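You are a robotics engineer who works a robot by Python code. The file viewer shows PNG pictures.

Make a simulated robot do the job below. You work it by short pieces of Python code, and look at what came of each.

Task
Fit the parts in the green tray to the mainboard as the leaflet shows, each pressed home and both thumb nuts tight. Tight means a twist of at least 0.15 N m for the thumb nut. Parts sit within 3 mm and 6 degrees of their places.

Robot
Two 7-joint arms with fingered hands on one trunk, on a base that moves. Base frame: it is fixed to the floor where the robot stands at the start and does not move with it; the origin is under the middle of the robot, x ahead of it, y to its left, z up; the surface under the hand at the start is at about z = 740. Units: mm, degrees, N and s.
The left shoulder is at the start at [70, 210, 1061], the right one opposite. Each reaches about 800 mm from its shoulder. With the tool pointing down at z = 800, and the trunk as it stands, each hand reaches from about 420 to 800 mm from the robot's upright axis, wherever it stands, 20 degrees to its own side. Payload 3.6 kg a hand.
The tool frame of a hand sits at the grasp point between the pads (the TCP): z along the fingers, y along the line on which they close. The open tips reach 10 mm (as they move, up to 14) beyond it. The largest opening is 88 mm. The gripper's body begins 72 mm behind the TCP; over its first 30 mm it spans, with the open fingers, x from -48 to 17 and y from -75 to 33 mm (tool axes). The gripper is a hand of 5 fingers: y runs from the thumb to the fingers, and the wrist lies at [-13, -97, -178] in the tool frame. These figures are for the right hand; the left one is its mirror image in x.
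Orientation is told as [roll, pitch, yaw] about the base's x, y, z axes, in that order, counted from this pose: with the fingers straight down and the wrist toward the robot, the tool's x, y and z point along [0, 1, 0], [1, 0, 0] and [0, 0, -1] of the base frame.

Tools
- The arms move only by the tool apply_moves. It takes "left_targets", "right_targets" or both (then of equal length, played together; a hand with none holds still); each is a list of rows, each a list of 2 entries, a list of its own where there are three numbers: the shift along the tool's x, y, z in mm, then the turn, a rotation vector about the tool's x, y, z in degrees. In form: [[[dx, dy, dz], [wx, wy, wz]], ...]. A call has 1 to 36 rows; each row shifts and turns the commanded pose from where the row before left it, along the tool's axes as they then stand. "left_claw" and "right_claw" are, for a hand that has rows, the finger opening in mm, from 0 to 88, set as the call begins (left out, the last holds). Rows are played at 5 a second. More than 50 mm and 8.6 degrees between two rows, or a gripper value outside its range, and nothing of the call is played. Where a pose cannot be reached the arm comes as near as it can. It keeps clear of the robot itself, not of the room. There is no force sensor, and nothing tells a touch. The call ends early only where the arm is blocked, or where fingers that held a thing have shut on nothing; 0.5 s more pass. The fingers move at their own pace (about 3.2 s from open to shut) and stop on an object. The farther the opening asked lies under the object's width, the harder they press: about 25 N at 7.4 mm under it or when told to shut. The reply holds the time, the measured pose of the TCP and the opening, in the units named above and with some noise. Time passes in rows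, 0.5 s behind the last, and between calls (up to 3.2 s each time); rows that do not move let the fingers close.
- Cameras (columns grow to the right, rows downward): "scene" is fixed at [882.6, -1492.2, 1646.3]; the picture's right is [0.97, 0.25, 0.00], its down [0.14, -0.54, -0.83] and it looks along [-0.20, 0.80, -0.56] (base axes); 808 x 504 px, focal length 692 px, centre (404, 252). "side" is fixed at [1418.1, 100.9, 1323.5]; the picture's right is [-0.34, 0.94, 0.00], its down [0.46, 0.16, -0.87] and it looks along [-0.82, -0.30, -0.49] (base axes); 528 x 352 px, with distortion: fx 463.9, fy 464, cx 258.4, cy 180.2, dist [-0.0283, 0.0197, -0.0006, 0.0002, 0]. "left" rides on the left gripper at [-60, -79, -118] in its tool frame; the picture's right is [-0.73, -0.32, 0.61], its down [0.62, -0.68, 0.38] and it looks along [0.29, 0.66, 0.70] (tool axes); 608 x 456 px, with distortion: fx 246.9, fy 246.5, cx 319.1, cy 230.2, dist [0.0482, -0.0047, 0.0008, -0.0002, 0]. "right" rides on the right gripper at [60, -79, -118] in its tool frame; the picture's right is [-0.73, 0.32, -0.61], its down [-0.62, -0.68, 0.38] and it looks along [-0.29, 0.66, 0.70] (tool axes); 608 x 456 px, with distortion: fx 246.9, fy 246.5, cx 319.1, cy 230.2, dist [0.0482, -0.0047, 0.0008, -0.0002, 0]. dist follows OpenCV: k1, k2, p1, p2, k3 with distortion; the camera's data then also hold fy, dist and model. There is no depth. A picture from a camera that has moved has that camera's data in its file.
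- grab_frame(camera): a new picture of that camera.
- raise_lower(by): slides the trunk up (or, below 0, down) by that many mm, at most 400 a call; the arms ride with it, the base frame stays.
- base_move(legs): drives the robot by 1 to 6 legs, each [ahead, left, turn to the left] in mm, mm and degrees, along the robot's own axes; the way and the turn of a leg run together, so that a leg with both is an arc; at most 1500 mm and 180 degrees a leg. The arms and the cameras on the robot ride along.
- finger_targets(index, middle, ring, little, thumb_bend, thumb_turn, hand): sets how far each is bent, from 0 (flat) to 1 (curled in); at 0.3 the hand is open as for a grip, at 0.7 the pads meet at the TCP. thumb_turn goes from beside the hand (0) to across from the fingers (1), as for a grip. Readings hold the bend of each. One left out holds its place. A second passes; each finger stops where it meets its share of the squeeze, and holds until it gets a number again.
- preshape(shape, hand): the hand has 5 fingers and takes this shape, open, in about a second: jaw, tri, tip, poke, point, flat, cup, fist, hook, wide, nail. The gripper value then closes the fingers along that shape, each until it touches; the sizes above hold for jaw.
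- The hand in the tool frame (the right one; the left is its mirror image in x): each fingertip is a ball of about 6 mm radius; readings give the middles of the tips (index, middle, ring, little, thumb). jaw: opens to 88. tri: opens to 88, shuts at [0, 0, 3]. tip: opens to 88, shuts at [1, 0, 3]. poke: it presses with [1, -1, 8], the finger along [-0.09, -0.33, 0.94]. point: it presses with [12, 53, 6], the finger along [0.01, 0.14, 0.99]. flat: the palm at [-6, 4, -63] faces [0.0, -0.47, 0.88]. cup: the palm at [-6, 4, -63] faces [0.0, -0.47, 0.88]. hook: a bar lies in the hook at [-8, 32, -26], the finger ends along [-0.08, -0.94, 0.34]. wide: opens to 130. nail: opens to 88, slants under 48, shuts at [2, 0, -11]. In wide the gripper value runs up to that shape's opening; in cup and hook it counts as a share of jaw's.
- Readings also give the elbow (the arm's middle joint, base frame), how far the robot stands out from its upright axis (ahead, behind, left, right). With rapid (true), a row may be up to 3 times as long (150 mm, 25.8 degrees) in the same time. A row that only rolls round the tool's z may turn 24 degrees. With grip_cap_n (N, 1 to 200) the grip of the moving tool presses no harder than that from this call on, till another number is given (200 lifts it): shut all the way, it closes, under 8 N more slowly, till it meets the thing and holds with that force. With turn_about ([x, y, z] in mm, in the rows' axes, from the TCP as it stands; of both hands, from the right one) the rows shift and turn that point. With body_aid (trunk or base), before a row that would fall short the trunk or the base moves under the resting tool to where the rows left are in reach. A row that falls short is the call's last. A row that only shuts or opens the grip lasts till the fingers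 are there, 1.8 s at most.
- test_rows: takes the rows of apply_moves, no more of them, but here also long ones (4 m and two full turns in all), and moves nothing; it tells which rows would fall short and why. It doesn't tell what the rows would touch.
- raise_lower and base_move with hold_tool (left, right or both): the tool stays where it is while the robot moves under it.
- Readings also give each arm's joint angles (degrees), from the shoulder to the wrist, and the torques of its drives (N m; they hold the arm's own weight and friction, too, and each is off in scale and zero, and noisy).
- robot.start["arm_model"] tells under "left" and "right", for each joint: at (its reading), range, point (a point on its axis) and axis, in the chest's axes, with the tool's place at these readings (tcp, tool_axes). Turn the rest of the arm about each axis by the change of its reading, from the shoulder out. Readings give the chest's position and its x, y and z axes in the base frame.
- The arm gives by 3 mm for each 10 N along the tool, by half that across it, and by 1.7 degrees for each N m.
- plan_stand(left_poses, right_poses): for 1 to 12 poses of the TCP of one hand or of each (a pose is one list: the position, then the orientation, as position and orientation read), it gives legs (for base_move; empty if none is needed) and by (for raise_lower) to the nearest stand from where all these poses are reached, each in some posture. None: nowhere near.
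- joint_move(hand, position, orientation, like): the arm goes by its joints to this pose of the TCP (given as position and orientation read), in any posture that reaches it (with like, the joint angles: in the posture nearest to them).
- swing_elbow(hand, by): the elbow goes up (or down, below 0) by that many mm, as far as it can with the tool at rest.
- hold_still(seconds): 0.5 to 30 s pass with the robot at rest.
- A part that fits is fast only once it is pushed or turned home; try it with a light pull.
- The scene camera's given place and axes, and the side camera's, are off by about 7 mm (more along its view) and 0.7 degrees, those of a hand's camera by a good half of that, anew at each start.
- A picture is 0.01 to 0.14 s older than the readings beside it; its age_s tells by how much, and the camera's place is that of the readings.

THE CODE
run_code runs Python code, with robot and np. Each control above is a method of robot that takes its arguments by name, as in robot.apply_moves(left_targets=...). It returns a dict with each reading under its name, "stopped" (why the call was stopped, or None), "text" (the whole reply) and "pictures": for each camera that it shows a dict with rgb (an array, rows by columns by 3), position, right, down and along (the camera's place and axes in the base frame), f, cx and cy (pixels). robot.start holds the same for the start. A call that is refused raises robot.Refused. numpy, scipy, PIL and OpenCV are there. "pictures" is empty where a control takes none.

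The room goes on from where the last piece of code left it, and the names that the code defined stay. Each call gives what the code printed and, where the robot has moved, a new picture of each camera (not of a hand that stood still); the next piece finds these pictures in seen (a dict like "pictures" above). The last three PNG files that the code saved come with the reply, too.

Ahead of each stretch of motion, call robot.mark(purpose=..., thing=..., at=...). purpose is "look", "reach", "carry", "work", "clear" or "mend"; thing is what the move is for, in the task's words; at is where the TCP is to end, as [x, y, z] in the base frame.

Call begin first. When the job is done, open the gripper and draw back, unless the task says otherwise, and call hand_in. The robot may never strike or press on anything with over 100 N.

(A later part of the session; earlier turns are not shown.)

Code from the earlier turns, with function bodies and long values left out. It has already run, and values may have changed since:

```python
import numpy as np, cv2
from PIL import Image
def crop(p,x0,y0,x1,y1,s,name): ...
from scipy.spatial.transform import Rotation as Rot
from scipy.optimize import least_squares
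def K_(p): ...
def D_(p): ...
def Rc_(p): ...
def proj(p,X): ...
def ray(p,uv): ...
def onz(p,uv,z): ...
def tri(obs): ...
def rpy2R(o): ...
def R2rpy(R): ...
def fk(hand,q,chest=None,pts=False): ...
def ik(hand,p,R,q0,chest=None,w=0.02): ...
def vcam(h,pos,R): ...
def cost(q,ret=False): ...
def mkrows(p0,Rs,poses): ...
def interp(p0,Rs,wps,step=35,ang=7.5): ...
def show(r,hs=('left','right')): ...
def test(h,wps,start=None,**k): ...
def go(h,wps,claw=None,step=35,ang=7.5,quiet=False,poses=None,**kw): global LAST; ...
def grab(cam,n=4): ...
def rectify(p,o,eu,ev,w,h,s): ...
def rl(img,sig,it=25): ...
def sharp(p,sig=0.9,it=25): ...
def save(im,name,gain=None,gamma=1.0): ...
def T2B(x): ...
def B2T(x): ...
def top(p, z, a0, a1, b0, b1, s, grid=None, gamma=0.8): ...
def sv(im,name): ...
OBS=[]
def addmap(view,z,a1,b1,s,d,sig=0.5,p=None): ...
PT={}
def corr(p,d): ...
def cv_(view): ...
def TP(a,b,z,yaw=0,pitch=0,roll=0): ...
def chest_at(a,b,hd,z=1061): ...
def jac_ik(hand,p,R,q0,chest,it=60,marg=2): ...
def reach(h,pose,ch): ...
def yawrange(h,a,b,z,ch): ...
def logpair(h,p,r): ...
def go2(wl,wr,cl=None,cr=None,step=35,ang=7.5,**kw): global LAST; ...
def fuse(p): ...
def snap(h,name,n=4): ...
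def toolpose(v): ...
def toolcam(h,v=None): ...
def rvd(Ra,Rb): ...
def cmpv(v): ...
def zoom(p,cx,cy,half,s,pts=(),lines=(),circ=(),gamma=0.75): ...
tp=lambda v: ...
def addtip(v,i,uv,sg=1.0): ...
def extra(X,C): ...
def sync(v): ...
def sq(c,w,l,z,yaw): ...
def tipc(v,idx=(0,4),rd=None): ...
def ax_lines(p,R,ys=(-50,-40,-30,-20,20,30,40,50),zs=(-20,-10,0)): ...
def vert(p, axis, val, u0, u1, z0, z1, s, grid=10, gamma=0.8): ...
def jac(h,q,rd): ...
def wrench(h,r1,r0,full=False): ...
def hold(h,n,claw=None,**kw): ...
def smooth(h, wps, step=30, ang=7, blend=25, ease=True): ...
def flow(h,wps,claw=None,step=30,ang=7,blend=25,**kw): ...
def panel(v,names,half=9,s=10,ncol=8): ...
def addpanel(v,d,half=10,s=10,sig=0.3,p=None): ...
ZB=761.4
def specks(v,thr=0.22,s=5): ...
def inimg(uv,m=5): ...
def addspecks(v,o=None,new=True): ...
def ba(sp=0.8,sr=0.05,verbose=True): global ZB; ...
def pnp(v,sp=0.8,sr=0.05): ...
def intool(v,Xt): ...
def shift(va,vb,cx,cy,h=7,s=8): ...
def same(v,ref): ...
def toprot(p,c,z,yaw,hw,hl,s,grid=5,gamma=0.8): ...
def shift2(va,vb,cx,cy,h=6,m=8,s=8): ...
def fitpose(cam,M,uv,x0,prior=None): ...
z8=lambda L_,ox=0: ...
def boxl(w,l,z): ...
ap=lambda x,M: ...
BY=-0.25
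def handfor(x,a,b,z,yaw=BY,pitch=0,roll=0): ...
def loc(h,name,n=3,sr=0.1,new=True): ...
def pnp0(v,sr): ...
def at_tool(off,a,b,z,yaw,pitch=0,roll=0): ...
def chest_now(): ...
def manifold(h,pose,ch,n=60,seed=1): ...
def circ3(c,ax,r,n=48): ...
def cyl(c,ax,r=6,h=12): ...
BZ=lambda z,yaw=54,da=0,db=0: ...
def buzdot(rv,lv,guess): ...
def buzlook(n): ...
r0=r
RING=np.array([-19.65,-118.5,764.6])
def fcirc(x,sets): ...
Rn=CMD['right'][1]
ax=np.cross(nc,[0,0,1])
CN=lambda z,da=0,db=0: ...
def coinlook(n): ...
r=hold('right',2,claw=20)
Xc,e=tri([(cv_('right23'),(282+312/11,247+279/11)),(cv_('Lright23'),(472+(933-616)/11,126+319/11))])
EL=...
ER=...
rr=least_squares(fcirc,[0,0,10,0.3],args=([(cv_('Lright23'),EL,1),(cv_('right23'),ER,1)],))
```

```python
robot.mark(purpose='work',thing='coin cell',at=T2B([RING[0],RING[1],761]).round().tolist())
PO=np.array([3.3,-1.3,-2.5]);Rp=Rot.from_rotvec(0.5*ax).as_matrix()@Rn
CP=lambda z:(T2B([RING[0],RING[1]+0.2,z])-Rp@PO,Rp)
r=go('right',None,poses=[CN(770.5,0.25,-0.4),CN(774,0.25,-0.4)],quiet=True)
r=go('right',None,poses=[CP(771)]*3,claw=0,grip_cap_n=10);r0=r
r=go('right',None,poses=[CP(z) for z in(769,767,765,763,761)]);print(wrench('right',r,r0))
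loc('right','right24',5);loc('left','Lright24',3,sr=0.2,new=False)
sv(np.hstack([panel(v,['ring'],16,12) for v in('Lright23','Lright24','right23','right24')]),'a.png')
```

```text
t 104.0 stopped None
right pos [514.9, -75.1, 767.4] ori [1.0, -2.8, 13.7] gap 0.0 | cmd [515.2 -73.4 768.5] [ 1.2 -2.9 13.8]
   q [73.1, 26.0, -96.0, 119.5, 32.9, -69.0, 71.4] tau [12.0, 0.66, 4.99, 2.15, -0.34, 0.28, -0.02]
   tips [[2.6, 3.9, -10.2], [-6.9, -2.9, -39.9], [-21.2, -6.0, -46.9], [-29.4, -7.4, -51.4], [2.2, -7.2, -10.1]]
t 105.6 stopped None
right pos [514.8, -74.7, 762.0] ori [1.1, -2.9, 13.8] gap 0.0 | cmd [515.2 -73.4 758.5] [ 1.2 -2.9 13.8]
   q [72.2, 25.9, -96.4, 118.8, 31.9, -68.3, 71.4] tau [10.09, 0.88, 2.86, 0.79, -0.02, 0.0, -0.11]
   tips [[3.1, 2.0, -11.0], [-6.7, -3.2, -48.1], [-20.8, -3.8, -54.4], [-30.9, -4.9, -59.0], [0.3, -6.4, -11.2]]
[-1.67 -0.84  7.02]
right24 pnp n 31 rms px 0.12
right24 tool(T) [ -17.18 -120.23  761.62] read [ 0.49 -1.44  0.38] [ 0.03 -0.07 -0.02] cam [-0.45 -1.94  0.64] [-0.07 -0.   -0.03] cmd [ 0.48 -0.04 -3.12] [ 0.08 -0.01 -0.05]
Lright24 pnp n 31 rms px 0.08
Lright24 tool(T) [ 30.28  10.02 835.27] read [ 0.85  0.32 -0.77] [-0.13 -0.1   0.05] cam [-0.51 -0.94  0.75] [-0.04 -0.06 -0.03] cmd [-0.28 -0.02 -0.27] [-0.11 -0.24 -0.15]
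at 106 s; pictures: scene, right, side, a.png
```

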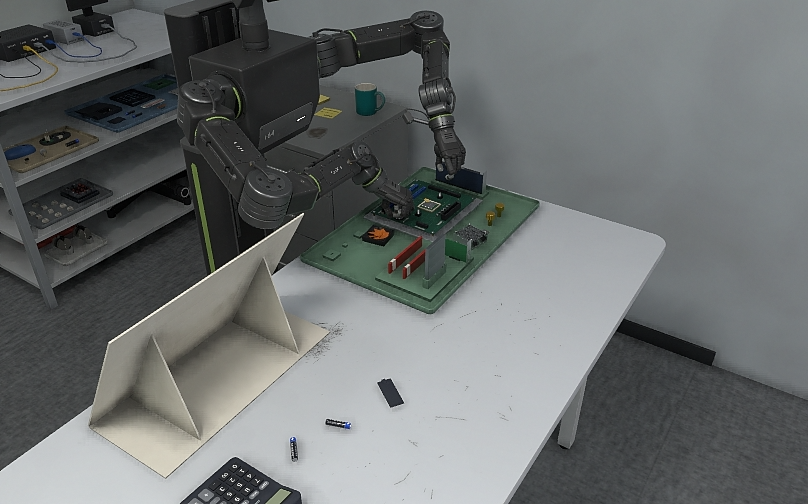

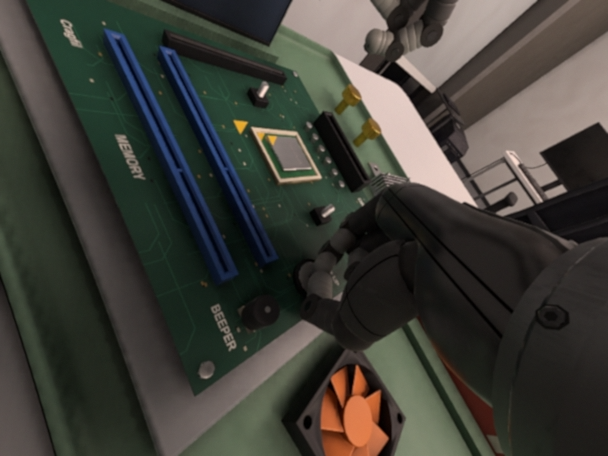

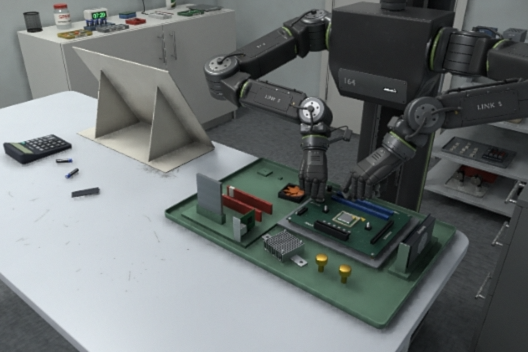

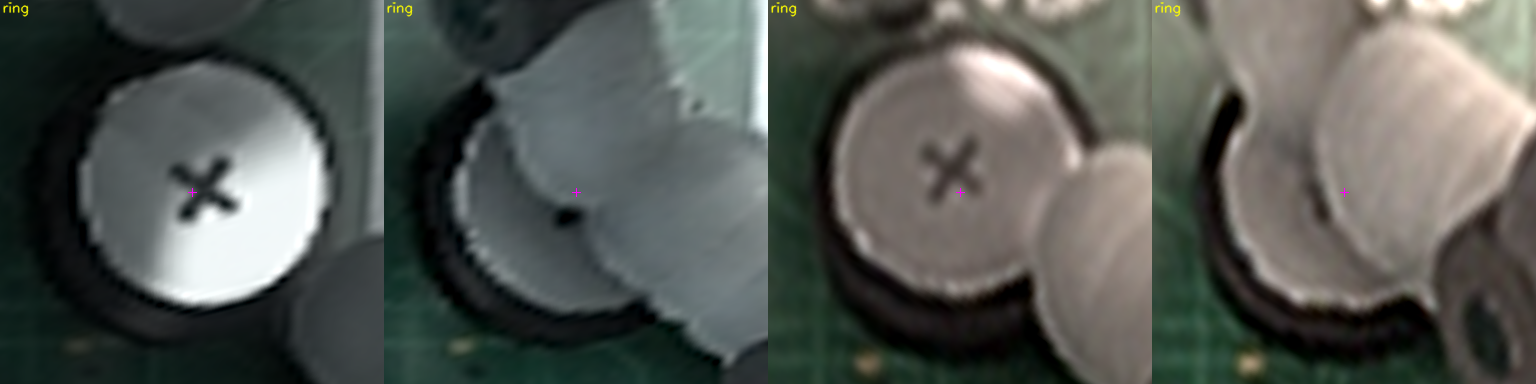

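```python
r=go('right',None,poses=[CP(z) for z in(759,757)],quiet=True);print(wrench('right',r,r0))
robot.mark(purpose='clear',thing='coin cell',at=T2B([-25,-190,830]).round().tolist())
r=flow('right',[CP(790),TP(-28,-197,825,20)],step=28,blend=15,grip_cap_n=200,claw=40)
loc('right','right25',6);loc('left','Lright25',4,sr=0.2,new=False)
sv(np.hstack([panel(v,['ring'],16,12) for v in('Lright25','right25')]),'a.png')
```

```text
[-2.2  -4.06 17.71]
t 108.0 stopped None
right pos [478.5, -142.2, 824.9] ori [0.0, 0.1, 1.2] gap 40.2 | cmd [ 479.7 -142.3  825. ] [0.  0.  1.1]
   q [93.0, 35.2, -105.7, 132.1, 44.4, -72.9, 87.3] tau [11.86, 0.72, 4.58, 0.6, -0.28, 0.06, -0.09]
   tips [[0.7, 27.2, -9.8], [-7.3, -3.1, -39.8], [-20.5, -6.1, -47.2], [-30.7, -6.8, -51.7], [1.1, -27.1, -11.0]]
right25 pnp n 36 rms px 0.08
right25 tool(T) [ -27.93 -196.79  825.05] read [-1.24 -0.49 -0.15] [-0.02 -0.02 -0.19] cam [ 0.53 -2.17  0.48] [ 0.02 -0.    0.01] cmd [-0.07 -0.21 -0.05] [ 0.01 -0.11 -0.29]
Lright25 pnp n 32 rms px 0.14
Lright25 tool(T) [ 30.8   10.01 835.32] read [ 0.81 -1.09  0.38] [-0.18 -0.12  0.05] cam [-0.5  -0.95  0.69] [-0.07 -0.07 -0.03] cmd [-0.8  -0.01 -0.32] [-0.16 -0.25 -0.16]
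at 108 s; pictures: scene, right, side, a.png
```

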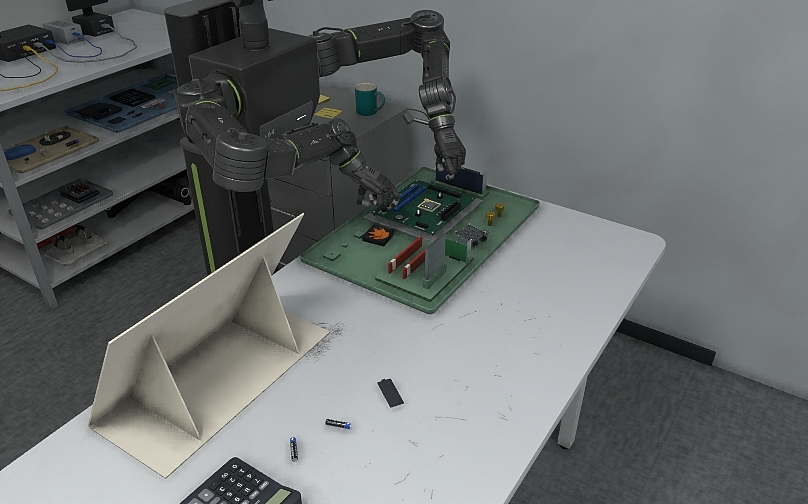

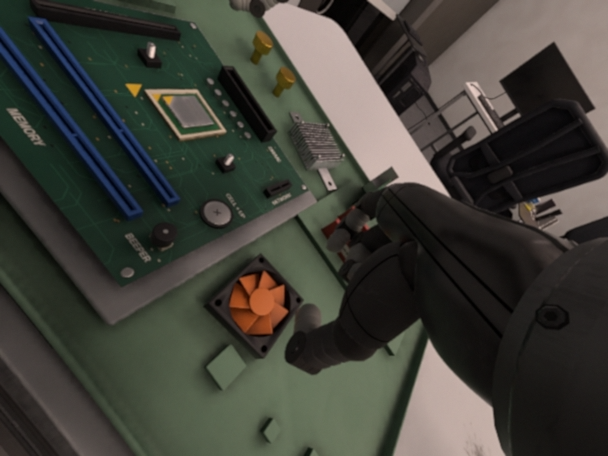

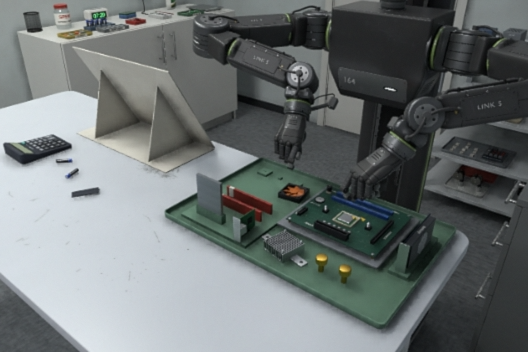

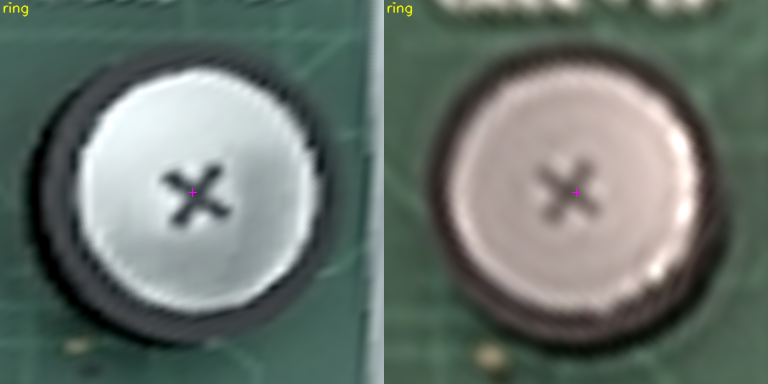

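```python
import inspect
for cam,fn in (('left','a.png'),('right','b.png'),('side','c.png')):
    p=grab(cam,3)
    Image.fromarray(np.clip(p['rgbf'],0,255).astype(np.uint8)).resize((p['rgbf'].shape[1]*2,p['rgbf'].shape[0]*2),Image.LANCZOS).save(fn)
```

```text
at 108 s; pictures: a.png, b.png, c.png
```

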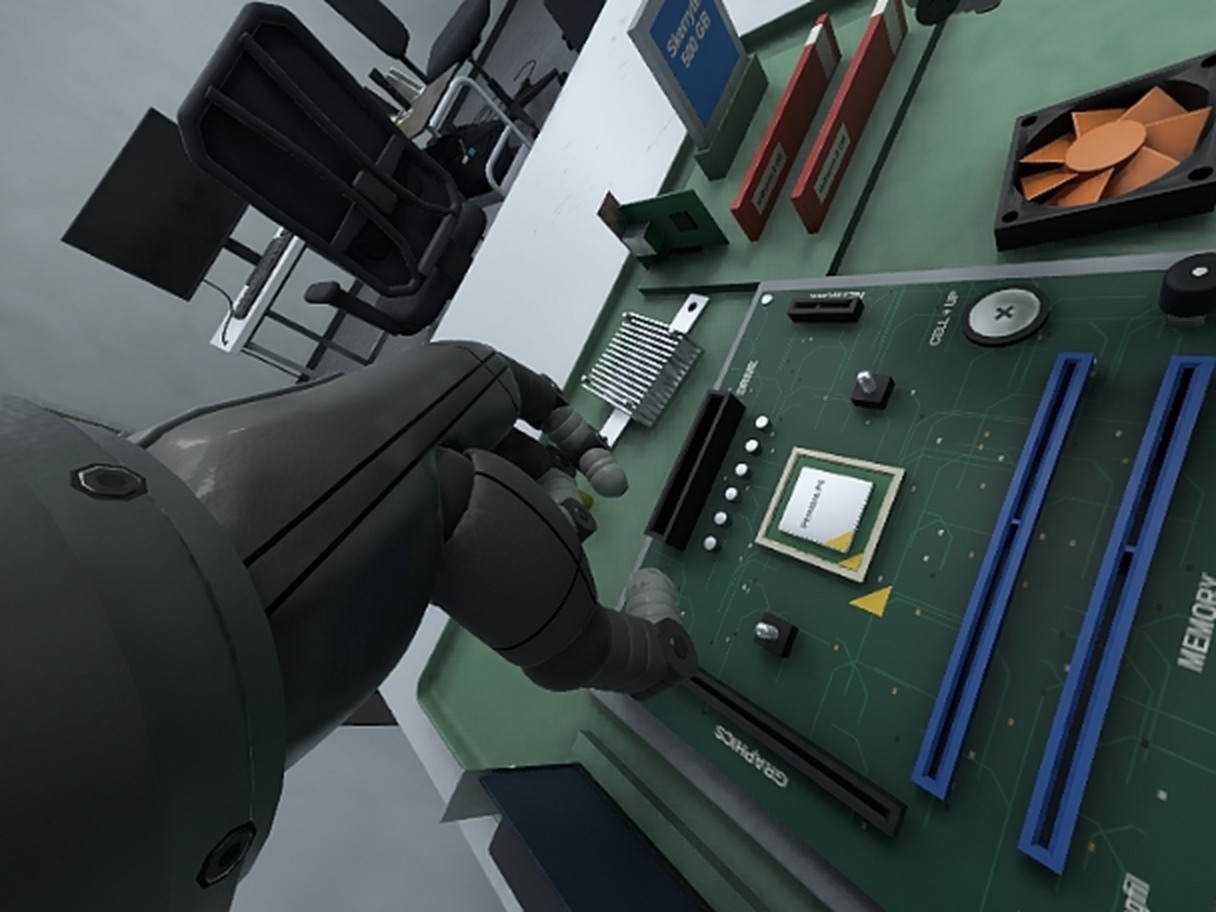

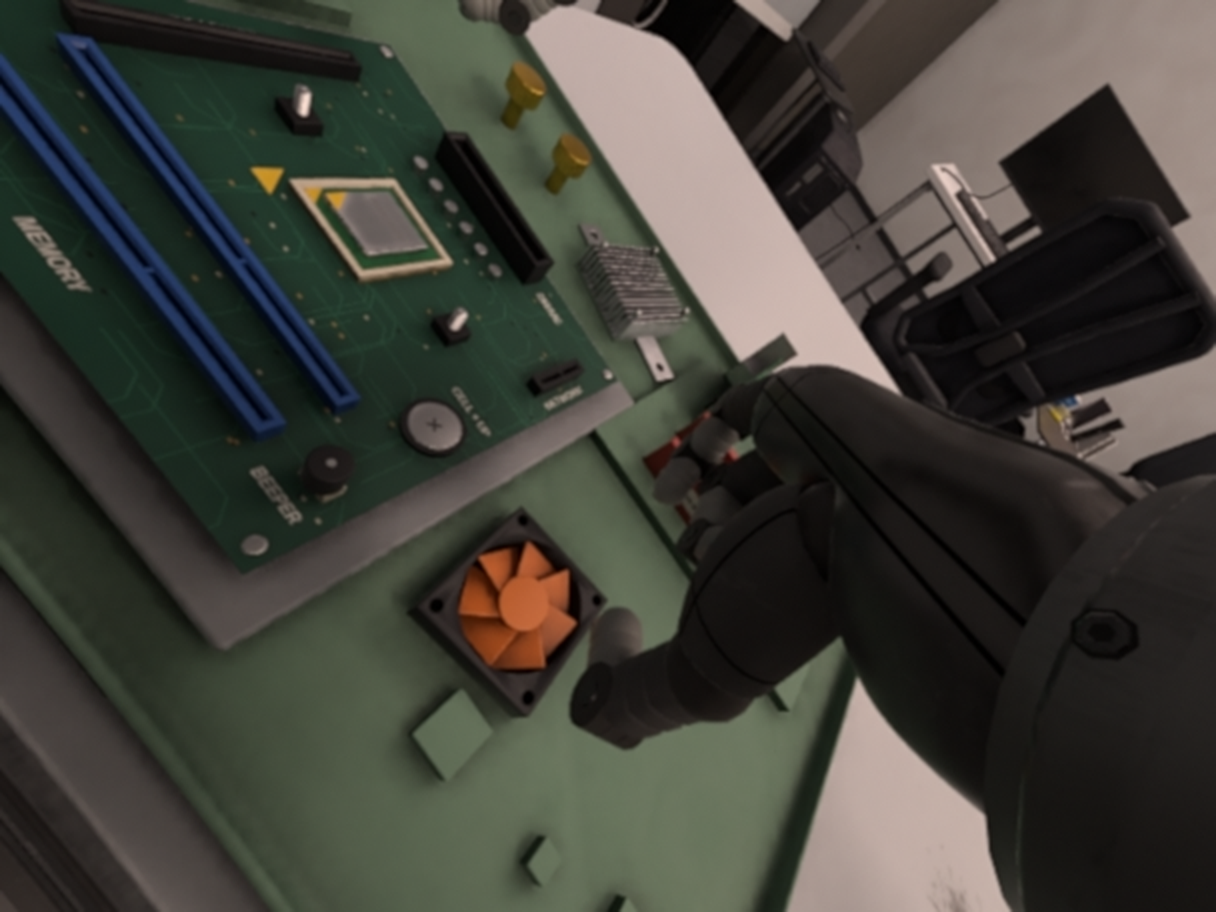

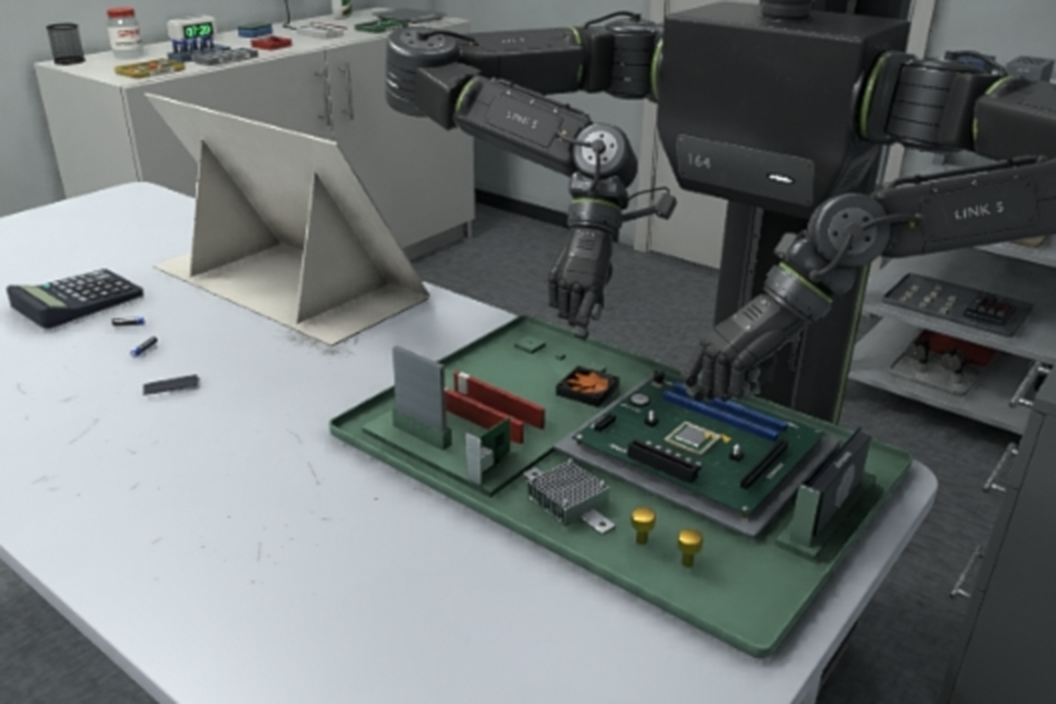

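```python
def vcyl(a,b,z0,z1,r,k=0): return [(circ3(T2B([a,b,z0]),[0,0,1],r),k),(circ3(T2B([a,b,z1]),[0,0,1],r),k)]
def tile(views,X,mm,px=300,lines=(),pts=(),ncol=4,gamma=0.75,circ=()):
    ims=[]
    for v in views:
        c=cv_(v);Xb=T2B(X);uv=proj(c,Xb)[0]
        if not inimg(uv,-10) or (Xb-c['position'])@c['along']<10:continue
        d=Xb-c['position'];d/=np.linalg.norm(d);e1=np.cross(d,[0,0,1.]);e1/=np.linalg.norm(e1);e2=np.cross(d,e1)
        s=px/(2*mm);im=rectify(c,Xb-e1*mm-e2*mm,e1,e2,2*mm,2*mm,s)
        im=(255*(im/max(np.percentile(im,99.7),1)).clip(0,1)**gamma).astype(np.uint8).copy();im=cv2.resize(im,(px,px))
        def f(P):
            P=np.atleast_2d(P);r=P-c['position'];Q=c['position']+r*(((Xb-c['position'])@d)/(r@d))[:,None]-Xb
            return ((np.c_[Q@e1,Q@e2]+mm)*s*16).round().astype(np.int32)
        cols=[(255,0,255),(0,255,255),(255,255,0),(255,80,0)]
        for L_ in lines:
            k=0
            if isinstance(L_,tuple):L_,k=L_
            cv2.polylines(im,[f(L_)],False,cols[k],1,cv2.LINE_AA,4)
        for P in pts: cv2.circle(im,tuple(map(int,f(P)[0])),28,(255,0,255),-1,cv2.LINE_AA,4)
        for P,rad in circ:
            t=np.linspace(0,2*np.pi,40);cv2.polylines(im,[f(np.array(P)+rad*(np.outer(np.cos(t),e1)+np.outer(np.sin(t),e2)))],True,(255,0,0),1,cv2.LINE_AA,4)
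        cv2.putText(im,v,(2,12),0,0.45,(255,255,0),1,cv2.LINE_AA);ims.append(im)
        TILE.append((v,c,Xb-e1*mm-e2*mm,e1/s,e2/s))
    global TL
    TL=dict(t=TILE[-len(ims):],px=px,ncol=ncol)
    while len(ims)%ncol and len(ims)>ncol: ims.append(ims[0]*0)
    return np.vstack([np.hstack(ims[i:i+ncol]) for i in range(0,len(ims),ncol)])
TILE=[]
def tuv(tl,x,y):
    px=tl['px'];v,c,o,e1,e2=tl['t'][int(y//px)*tl['ncol']+int(x//px)];return v,c,proj(c,o+e1*(x%px)+e2*(y%px))[0]
def ttri(tl,xy,name=None,sig=0.35):
    ob=[tuv(tl,*p) for p in xy];X,e=tri([(c,uv) for v,c,uv in ob]);X=B2T(X)
    if name:
        PT[name]=X
        for v,c,uv in ob:
            OBS[:]=[o for o in OBS if not(o[0]==v and o[1]==name)];OBS.append((v,name,uv,sig))
    print(name,X.round(2),[x.tolist() for x in e]);return X
for v in ['left0','left1','left8b','left24','left26','left28','left33','Lright20','Lright25','right1','right9','right16','right20','right25']:
    print(v,B2T(cv_(v)['position']).round(0))
vs=['left1','left8b','left24','left28','Lright25','right9','right20','right25']
sv(tile(vs,[14,21.5,775],16),'a.png');TA=TL
sv(tile(vs,[14,-82.5,775],16),'b.png');TB=TL
sv(tile(['left1','left8b','left24','Lright25','right20','right25'],[163.3,-87.5,760],62,px=460,ncol=3),'c.png');TC=TL
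```

```text
left0 [-114.   17. 1102.]
left1 [  21.  -75. 1102.]
left8b [ 67.   4. 936.]
left24 [-70. -92. 894.]
left26 [-69. -61. 893.]
left28 [-69. -62. 893.]
left33 [-70.   8. 953.]
Lright20 [-70.   8. 953.]
Lright25 [-70.   9. 953.]
right1 [-159. -321. 1052.]
right9 [-158. -151.  907.]
right16 [ -89. -269.  869.]
right20 [-116. -112.  886.]
right25 [-122. -166.  945.]
at 108 s; pictures: a.png, b.png, c.png
```

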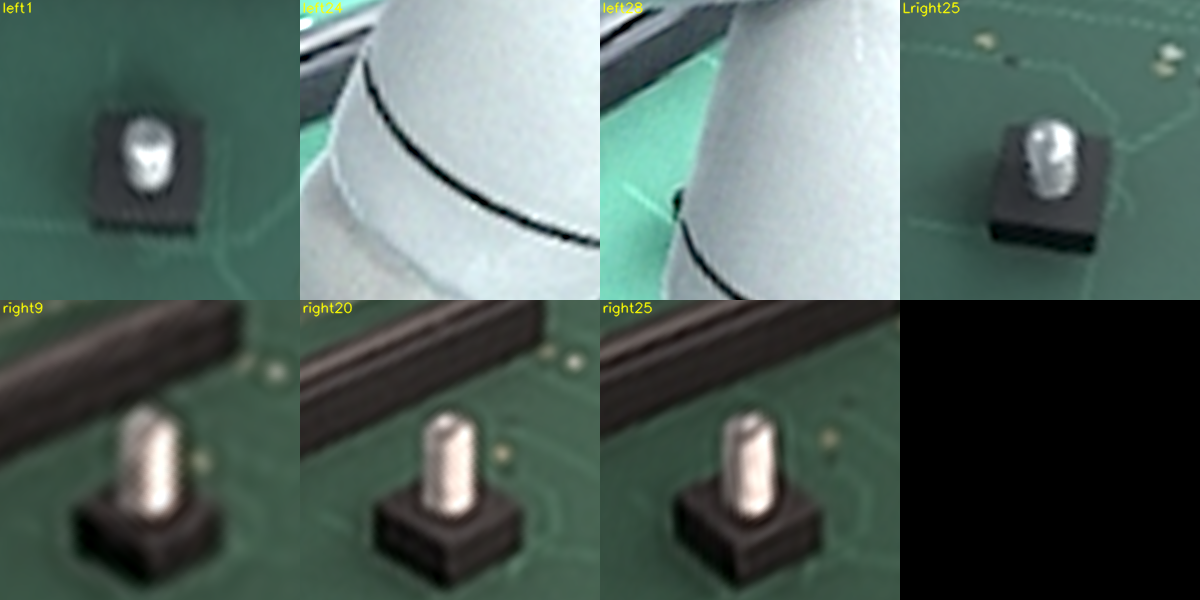

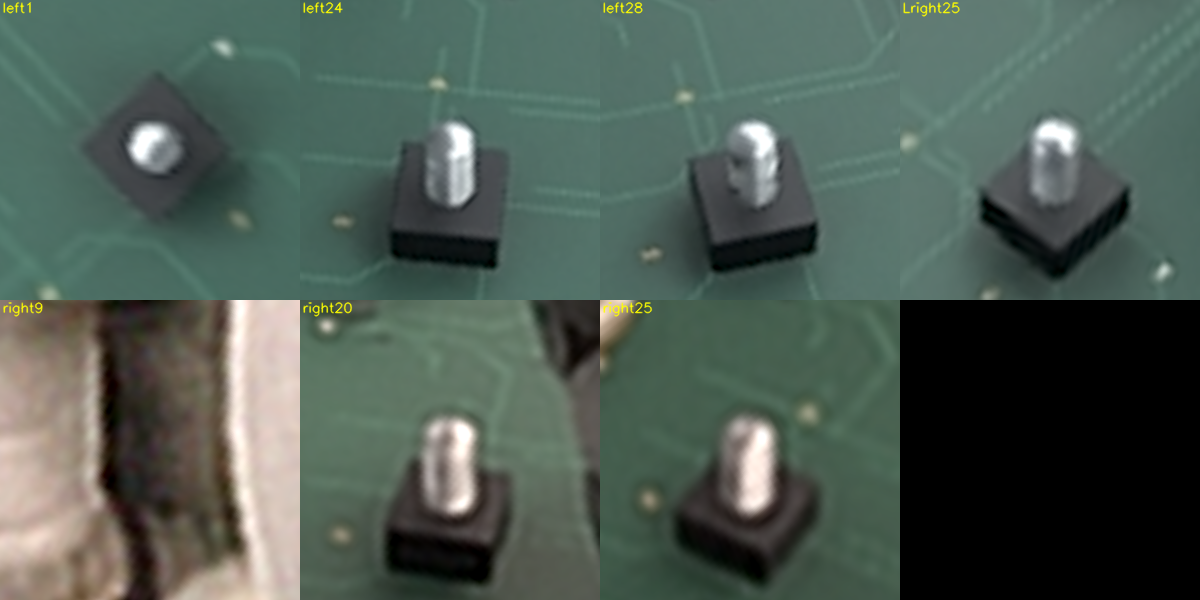

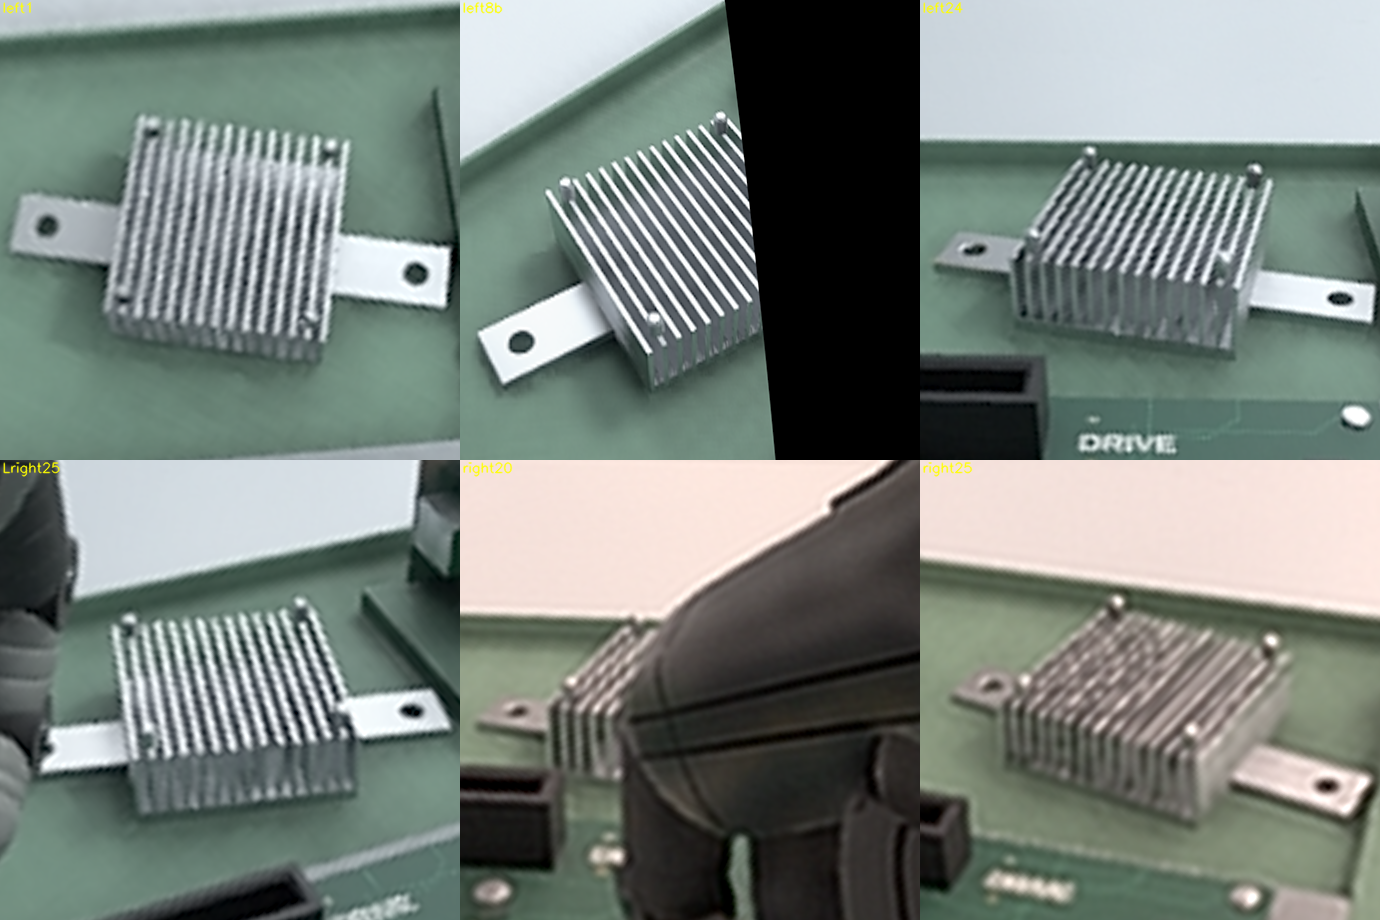

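```python
ttri(TA,[(149,141),(1051,143),(151,432),(450,436),(750,435)],'sLt');ttri(TA,[(149,168),(1051,177),(151,505),(450,502),(750,502)])
ttri(TB,[(156,146),(451,145),(753,144),(1055,141),(449,440),(749,440)],'sRt');ttri(TB,[(156,148),(451,188),(753,188),(1054,186),(449,499),(749,499)])
ttri(TC,[(153,129),(566,184),(1089,152),(129,620),(1117,603)],'hFL')
ttri(TC,[(331,148),(720,118),(1255,170),(301,605),(1270,641)],'hFR')
ttri(TC,[(123,293),(655,319),(1033,236),(148,728),(1025,682)],'hNL')
ttri(TC,[(310,318),(1221,259),(341,710),(1191,731)],'hNR')
Hc=np.mean([PT[k] for k in('hFL','hFR','hNL','hNR')],0);print(Hc,[np.linalg.norm(PT[a]-PT[b]) for a,b in (('hFL','hFR'),('hFL','hNL'),('hNR','hFR'),('hNL','hNR'))],np.linalg.norm(PT['hsL']-PT['hsR']))
def place(M,c,yaw): return T2B(Rot.from_euler('z',yaw,degrees=True).apply(np.array(M,float))+c)
def box3(w,l,z0,z1,k=0,o=(0,0)):
    o=np.r_[o,0];A_=boxl(w,l,z0)+o;B_=boxl(w,l,z1)+o;return [(A_,k),(B_,k)]+[(np.array([A_[i],B_[i]]),k) for i in range(4)]
def hsmodel(W=56,H=22,e=4.4):
    L_=box3(W,W,0,H,0)+[(boxl(18,122,e),1)]+[(circ3([0,s*52,e],[0,0,1],3.3),1) for s in(1,-1)]
    return L_
def pl_(L_,c,yaw): return [(place(M,c,yaw),k) for M,k in L_]
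sv(tile(['left1','left8b','left24','Lright25','right20','right25'],[163.3,-87.5,760],62,px=460,ncol=3,lines=pl_(hsmodel(),[163.25,-87.65,741.9],-12.85)),'c.png')
L_=vcyl(*PT['sLt'][:2],768.2,778,2.6)+vcyl(*PT['sRt'][:2],768.2,778,2.6)+pl_(box3(12,12,0,6,1),[*PT['sLt'][:2],ZB],BY)+pl_(box3(12,12,0,6,1),[*PT['sRt'][:2],ZB],BY)
sv(np.vstack([tile(['left1','Lright25','right20','right25'],[14,21.5,772],14,lines=L_),tile(['left24','Lright25','right20','right25'],[14,-82.5,772],14,lines=L_)]),'a.png')
sv(np.vstack([tile(['left1','left2','left3','left8b','left9','right20','right25','side0'],[169,53.7,760],26),tile(['left1','left2','left3','left8b','left9','right20','right25','side0'],[169,3.9,760],26)]),'b.png')
```

```text
sLt [ 13.96  21.52 777.01] [[0.3, -0.3], [-0.2, 0.1], [-0.2, -0.0], [0.1, -0.3], [-0.1, -0.1]]
None [ 13.91  21.37 768.35] [[0.0, -0.0], [-0.0, -0.0], [-0.0, -0.1], [-0.1, 0.2], [0.0, -0.2]]
sRt [ 13.34 -82.59 777.02] [[0.3, -0.2], [-0.3, -0.0], [-0.2, -0.0], [0.1, 0.1], [0.1, 0.0], [-0.3, 0.0]]
None [ 13.39 -82.62 768.42] [[0.1, -0.3], [0.1, 0.2], [-0.0, 0.2], [0.2, 0.0], [-0.1, 0.2], [0.1, -0.5]]
hFL [191.54 -69.25 769.52] [[-0.2, -0.6], [0.6, 0.2], [0.0, 0.1], [0.3, -0.1], [-0.3, -0.5]]
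hFR [ 180.96 -116.39  769.55] [[-0.0, -0.2], [0.6, -0.1], [-0.1, 0.1], [-0.2, 0.0], [-0.2, 0.1]]
hNL [144.96 -58.53 768.86] [[0.0, -0.4], [-0.2, 0.2], [-0.3, -0.2], [0.6, 0.1], [-0.1, -0.3]]
hNR [ 133.71 -105.48  769.12] [[-0.1, -0.2], [0.4, -0.4], [0.2, 0.1], [-0.2, -0.4]]
[162.79 -87.41 769.26] [np.float64(48.32079541116819), np.float64(47.80259213123466), np.float64(48.493648485990605), np.float64(48.27555392306901)] 103.86814743801644
at 108 s; pictures: c.png, a.png, b.png
```

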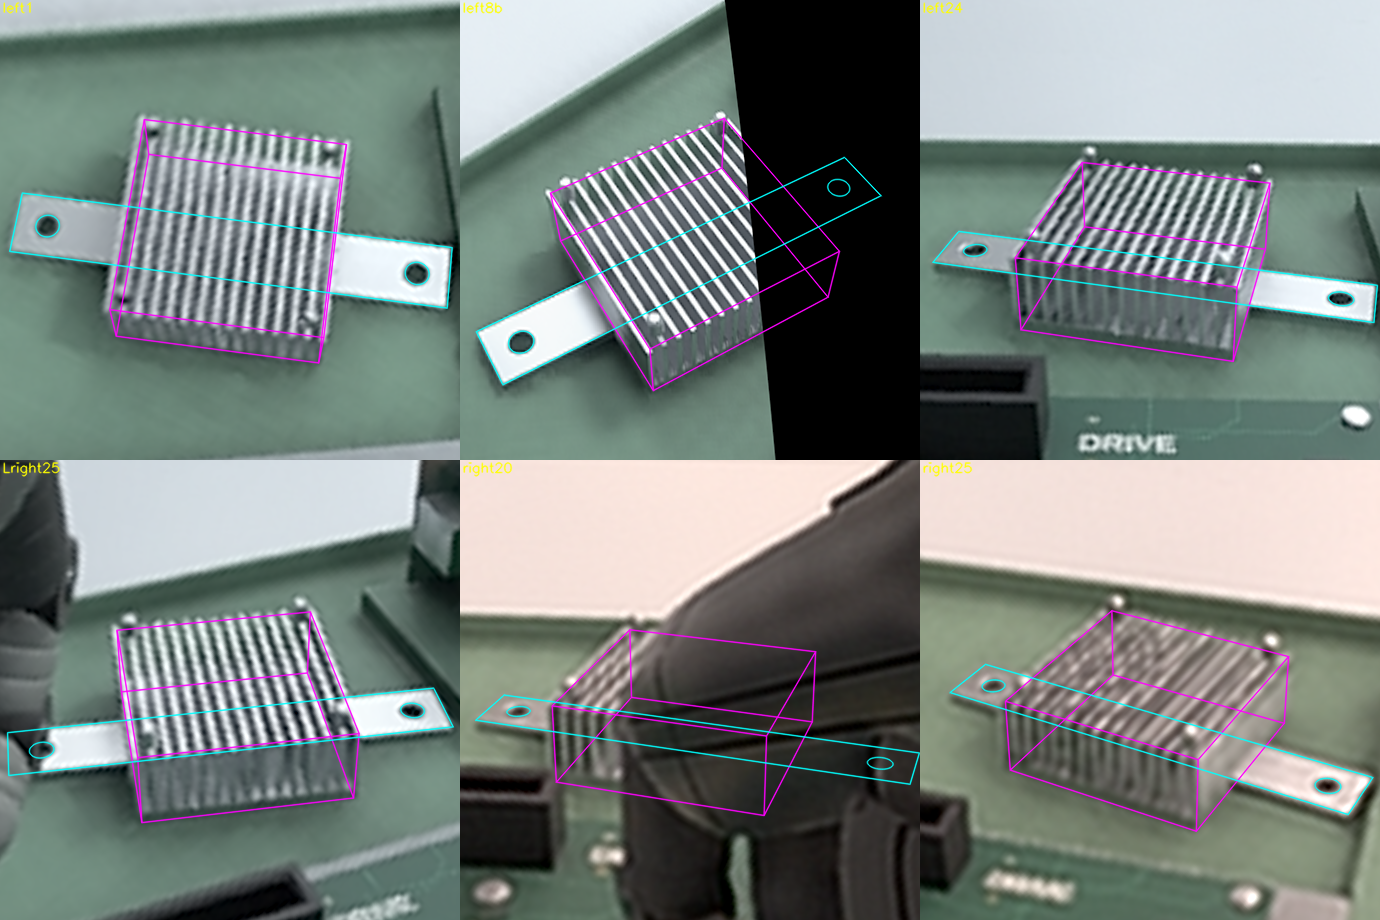

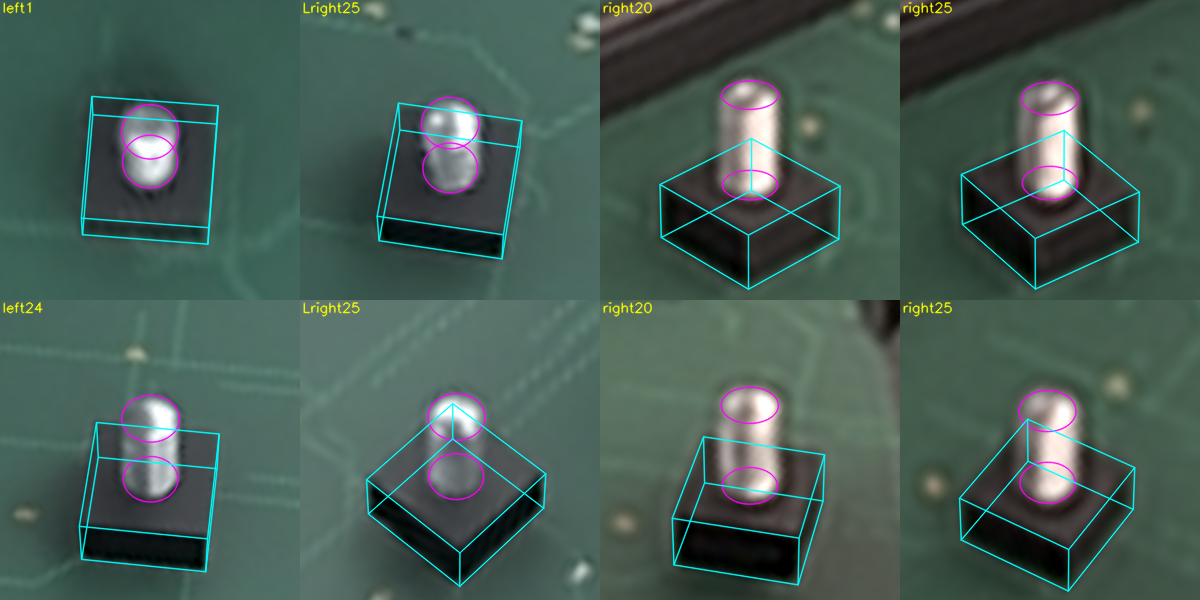

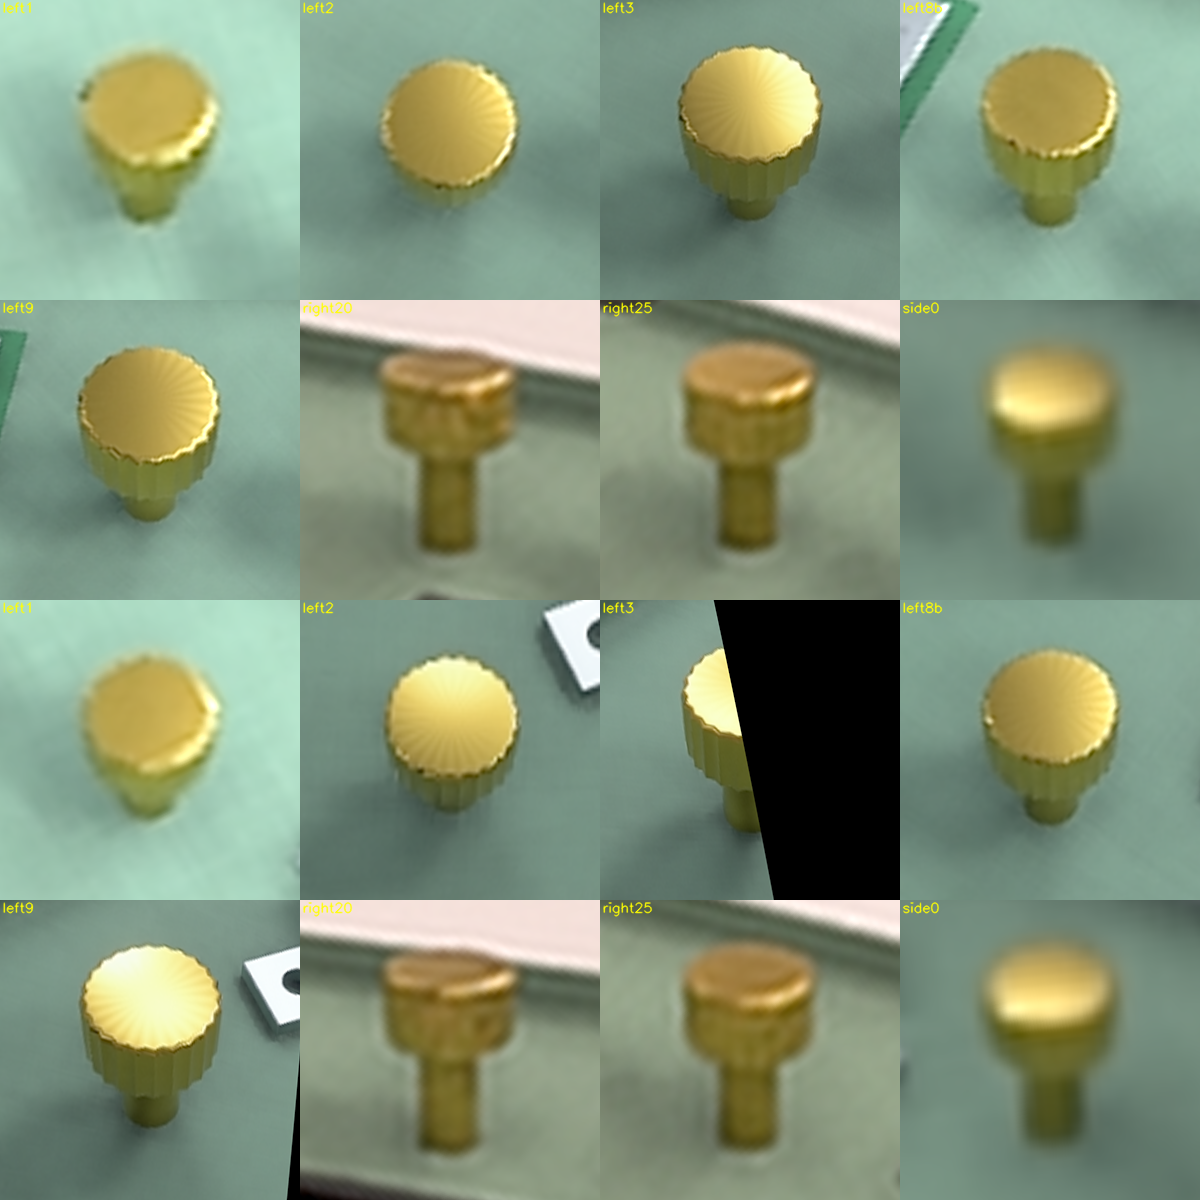

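```python
loc('left','left34');sync('left34')
HS=np.array([163.25,-87.65,742.1]);HY=-12.85
wps=[TP(140,-70,822,HY),TP(*HS[:2],795,HY),TP(*HS[:2],761.5,HY)]
test('left',wps)
robot.mark(purpose='reach',thing='heat sink',at=wps[-1][0].round(0).tolist())
LAST=robot.preshape(shape='tri',hand='left')
r=flow('left',wps,claw=72,step=30,blend=20)
loc('left','left35');loc('right','right26')
L_=pl_(hsmodel(),HS,HY)
sv(tile(['left35','right26'],[163.3,-87.5,760],70,px=650,ncol=2,lines=L_,circ=tipc('left35',(0,1,4))),'a.png')
```

```text
left34 pnp n 31 rms px 0.14
left34 tool(T) [ 30.75  10.07 835.32] read [ 0.86 -1.15  0.38] [-0.14 -0.08  0.05] cam [-0.45 -1.01  0.7 ] [-0.03 -0.03 -0.03] cmd [-0.75 -0.07 -0.32] [-0.11 -0.21 -0.15]
every row is in reach
left fingertips at the last pose, as now bent (base frame): [[713.0, -113.0, 772.0], [697.0, -94.0, 802.0], [702.0, -80.0, 808.0], [706.0, -71.0, 814.0], [677.0, -91.0, 773.0]]
t 111.5 stopped None
left pos [695.4, -102.1, 761.7] ori [0.0, -0.2, -32.1] gap 70.2 | cmd [ 696.1 -100.8  761.5] [  0.    0.  -31.7]
   q [88.6, 28.0, -109.6, 87.7, 53.3, -48.2, 66.0] tau [16.97, -0.46, 5.93, -0.17, -0.48, 0.3, -0.11]
   tips [[-6.6, 42.3, 3.6], [8.2, 41.8, 3.3], [21.5, -5.8, -45.5], [31.8, -6.5, -51.9], [-0.1, -43.6, 2.0]]
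few specks 1
left35 tool(T) [162.7  -88.87 761.53] read [ 0.35 -0.22  0.17] [ 0.01 -0.1  -0.02] cam [-0.65  0.41 -0.31] [-0.01  0.1   0.02] cmd [ 0.55  1.22 -0.03] [0.05 0.1  0.33]
right26 pnp n 34 rms px 0.09
right26 tool(T) [ -27.62 -197.43  824.93] read [-1.29 -0.29 -0.23] [-0.05 -0.01 -0.17] cam [ 0.45 -2.05  0.39] [ 0.04 -0.03  0.02] cmd [-0.38  0.43  0.07] [ 0.11 -0.16 -0.27]
at 111 s; pictures: scene, left, side, a.png
```

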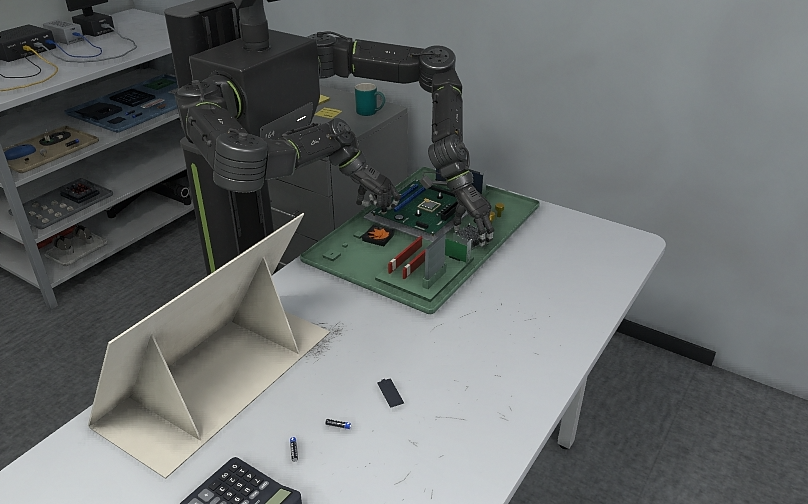

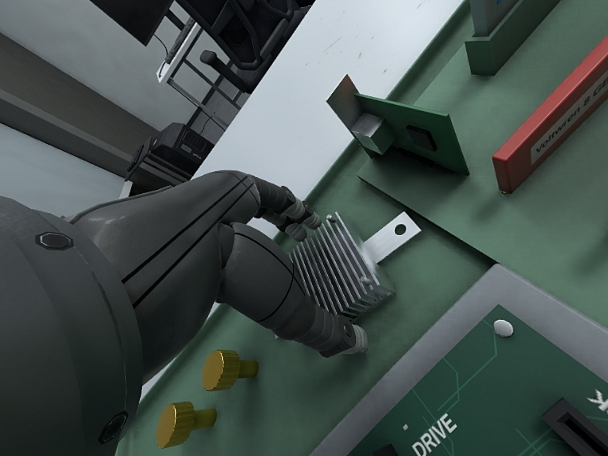

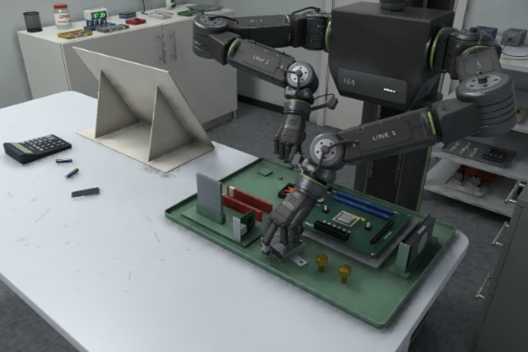

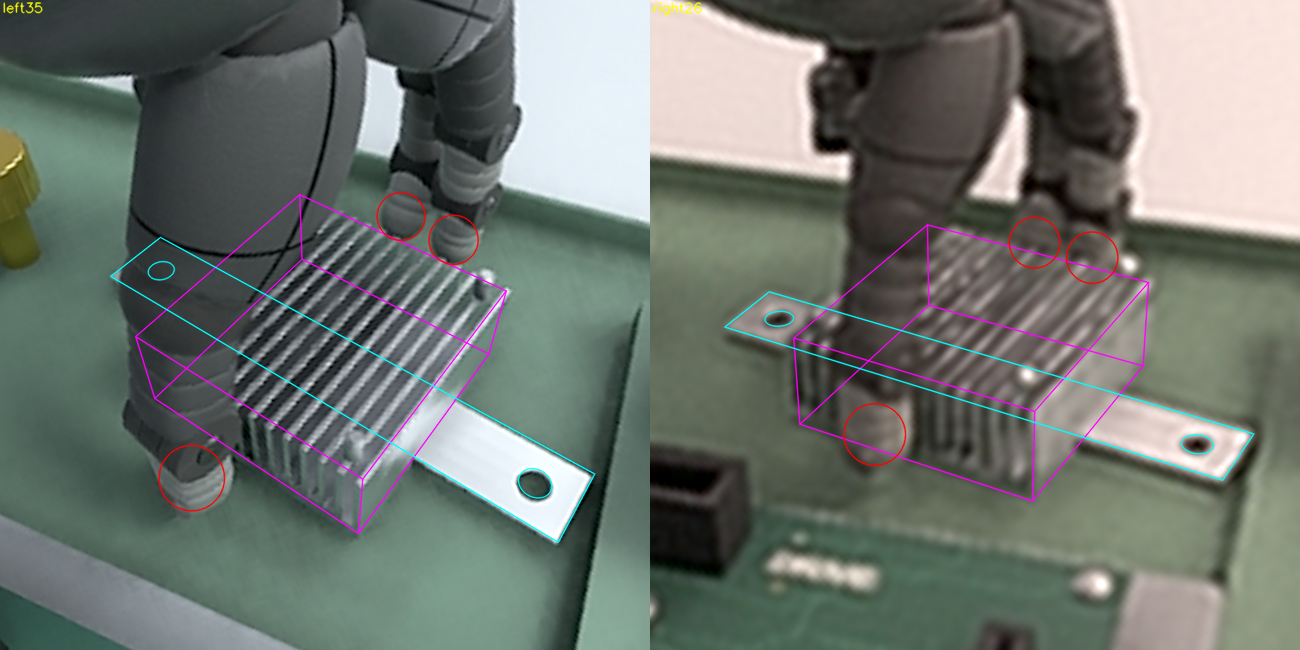

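```python
r0=LAST
r=go('left',None,claw=47,poses=[TP(*HS[:2],759)]*5,grip_cap_n=22)
print(wrench('left',r,r0))
snap('left','left36');cmpv('left36');loc('right','right27')
sv(tile(['left36','right27'],[163.3,-87.5,760],70,px=650,ncol=2,lines=L_,circ=tipc('left36',(0,1,4))),'a.png')
```

```text
Traceback (most recent call last):
  File "code90", line 2, in <module>
    r=go('left',None,claw=47,poses=[TP(*HS[:2],759)]*5,grip_cap_n=22)
  File "code5", line 36, in go
    r=robot.apply_moves(**a,**kw);CMD[h]=poses[-1];LAST=r;LOG.append((h,CMD[h],r))
Refused: row 1 steps farther than a row can; nothing moved
at 111 s; pictures: scene, side
```

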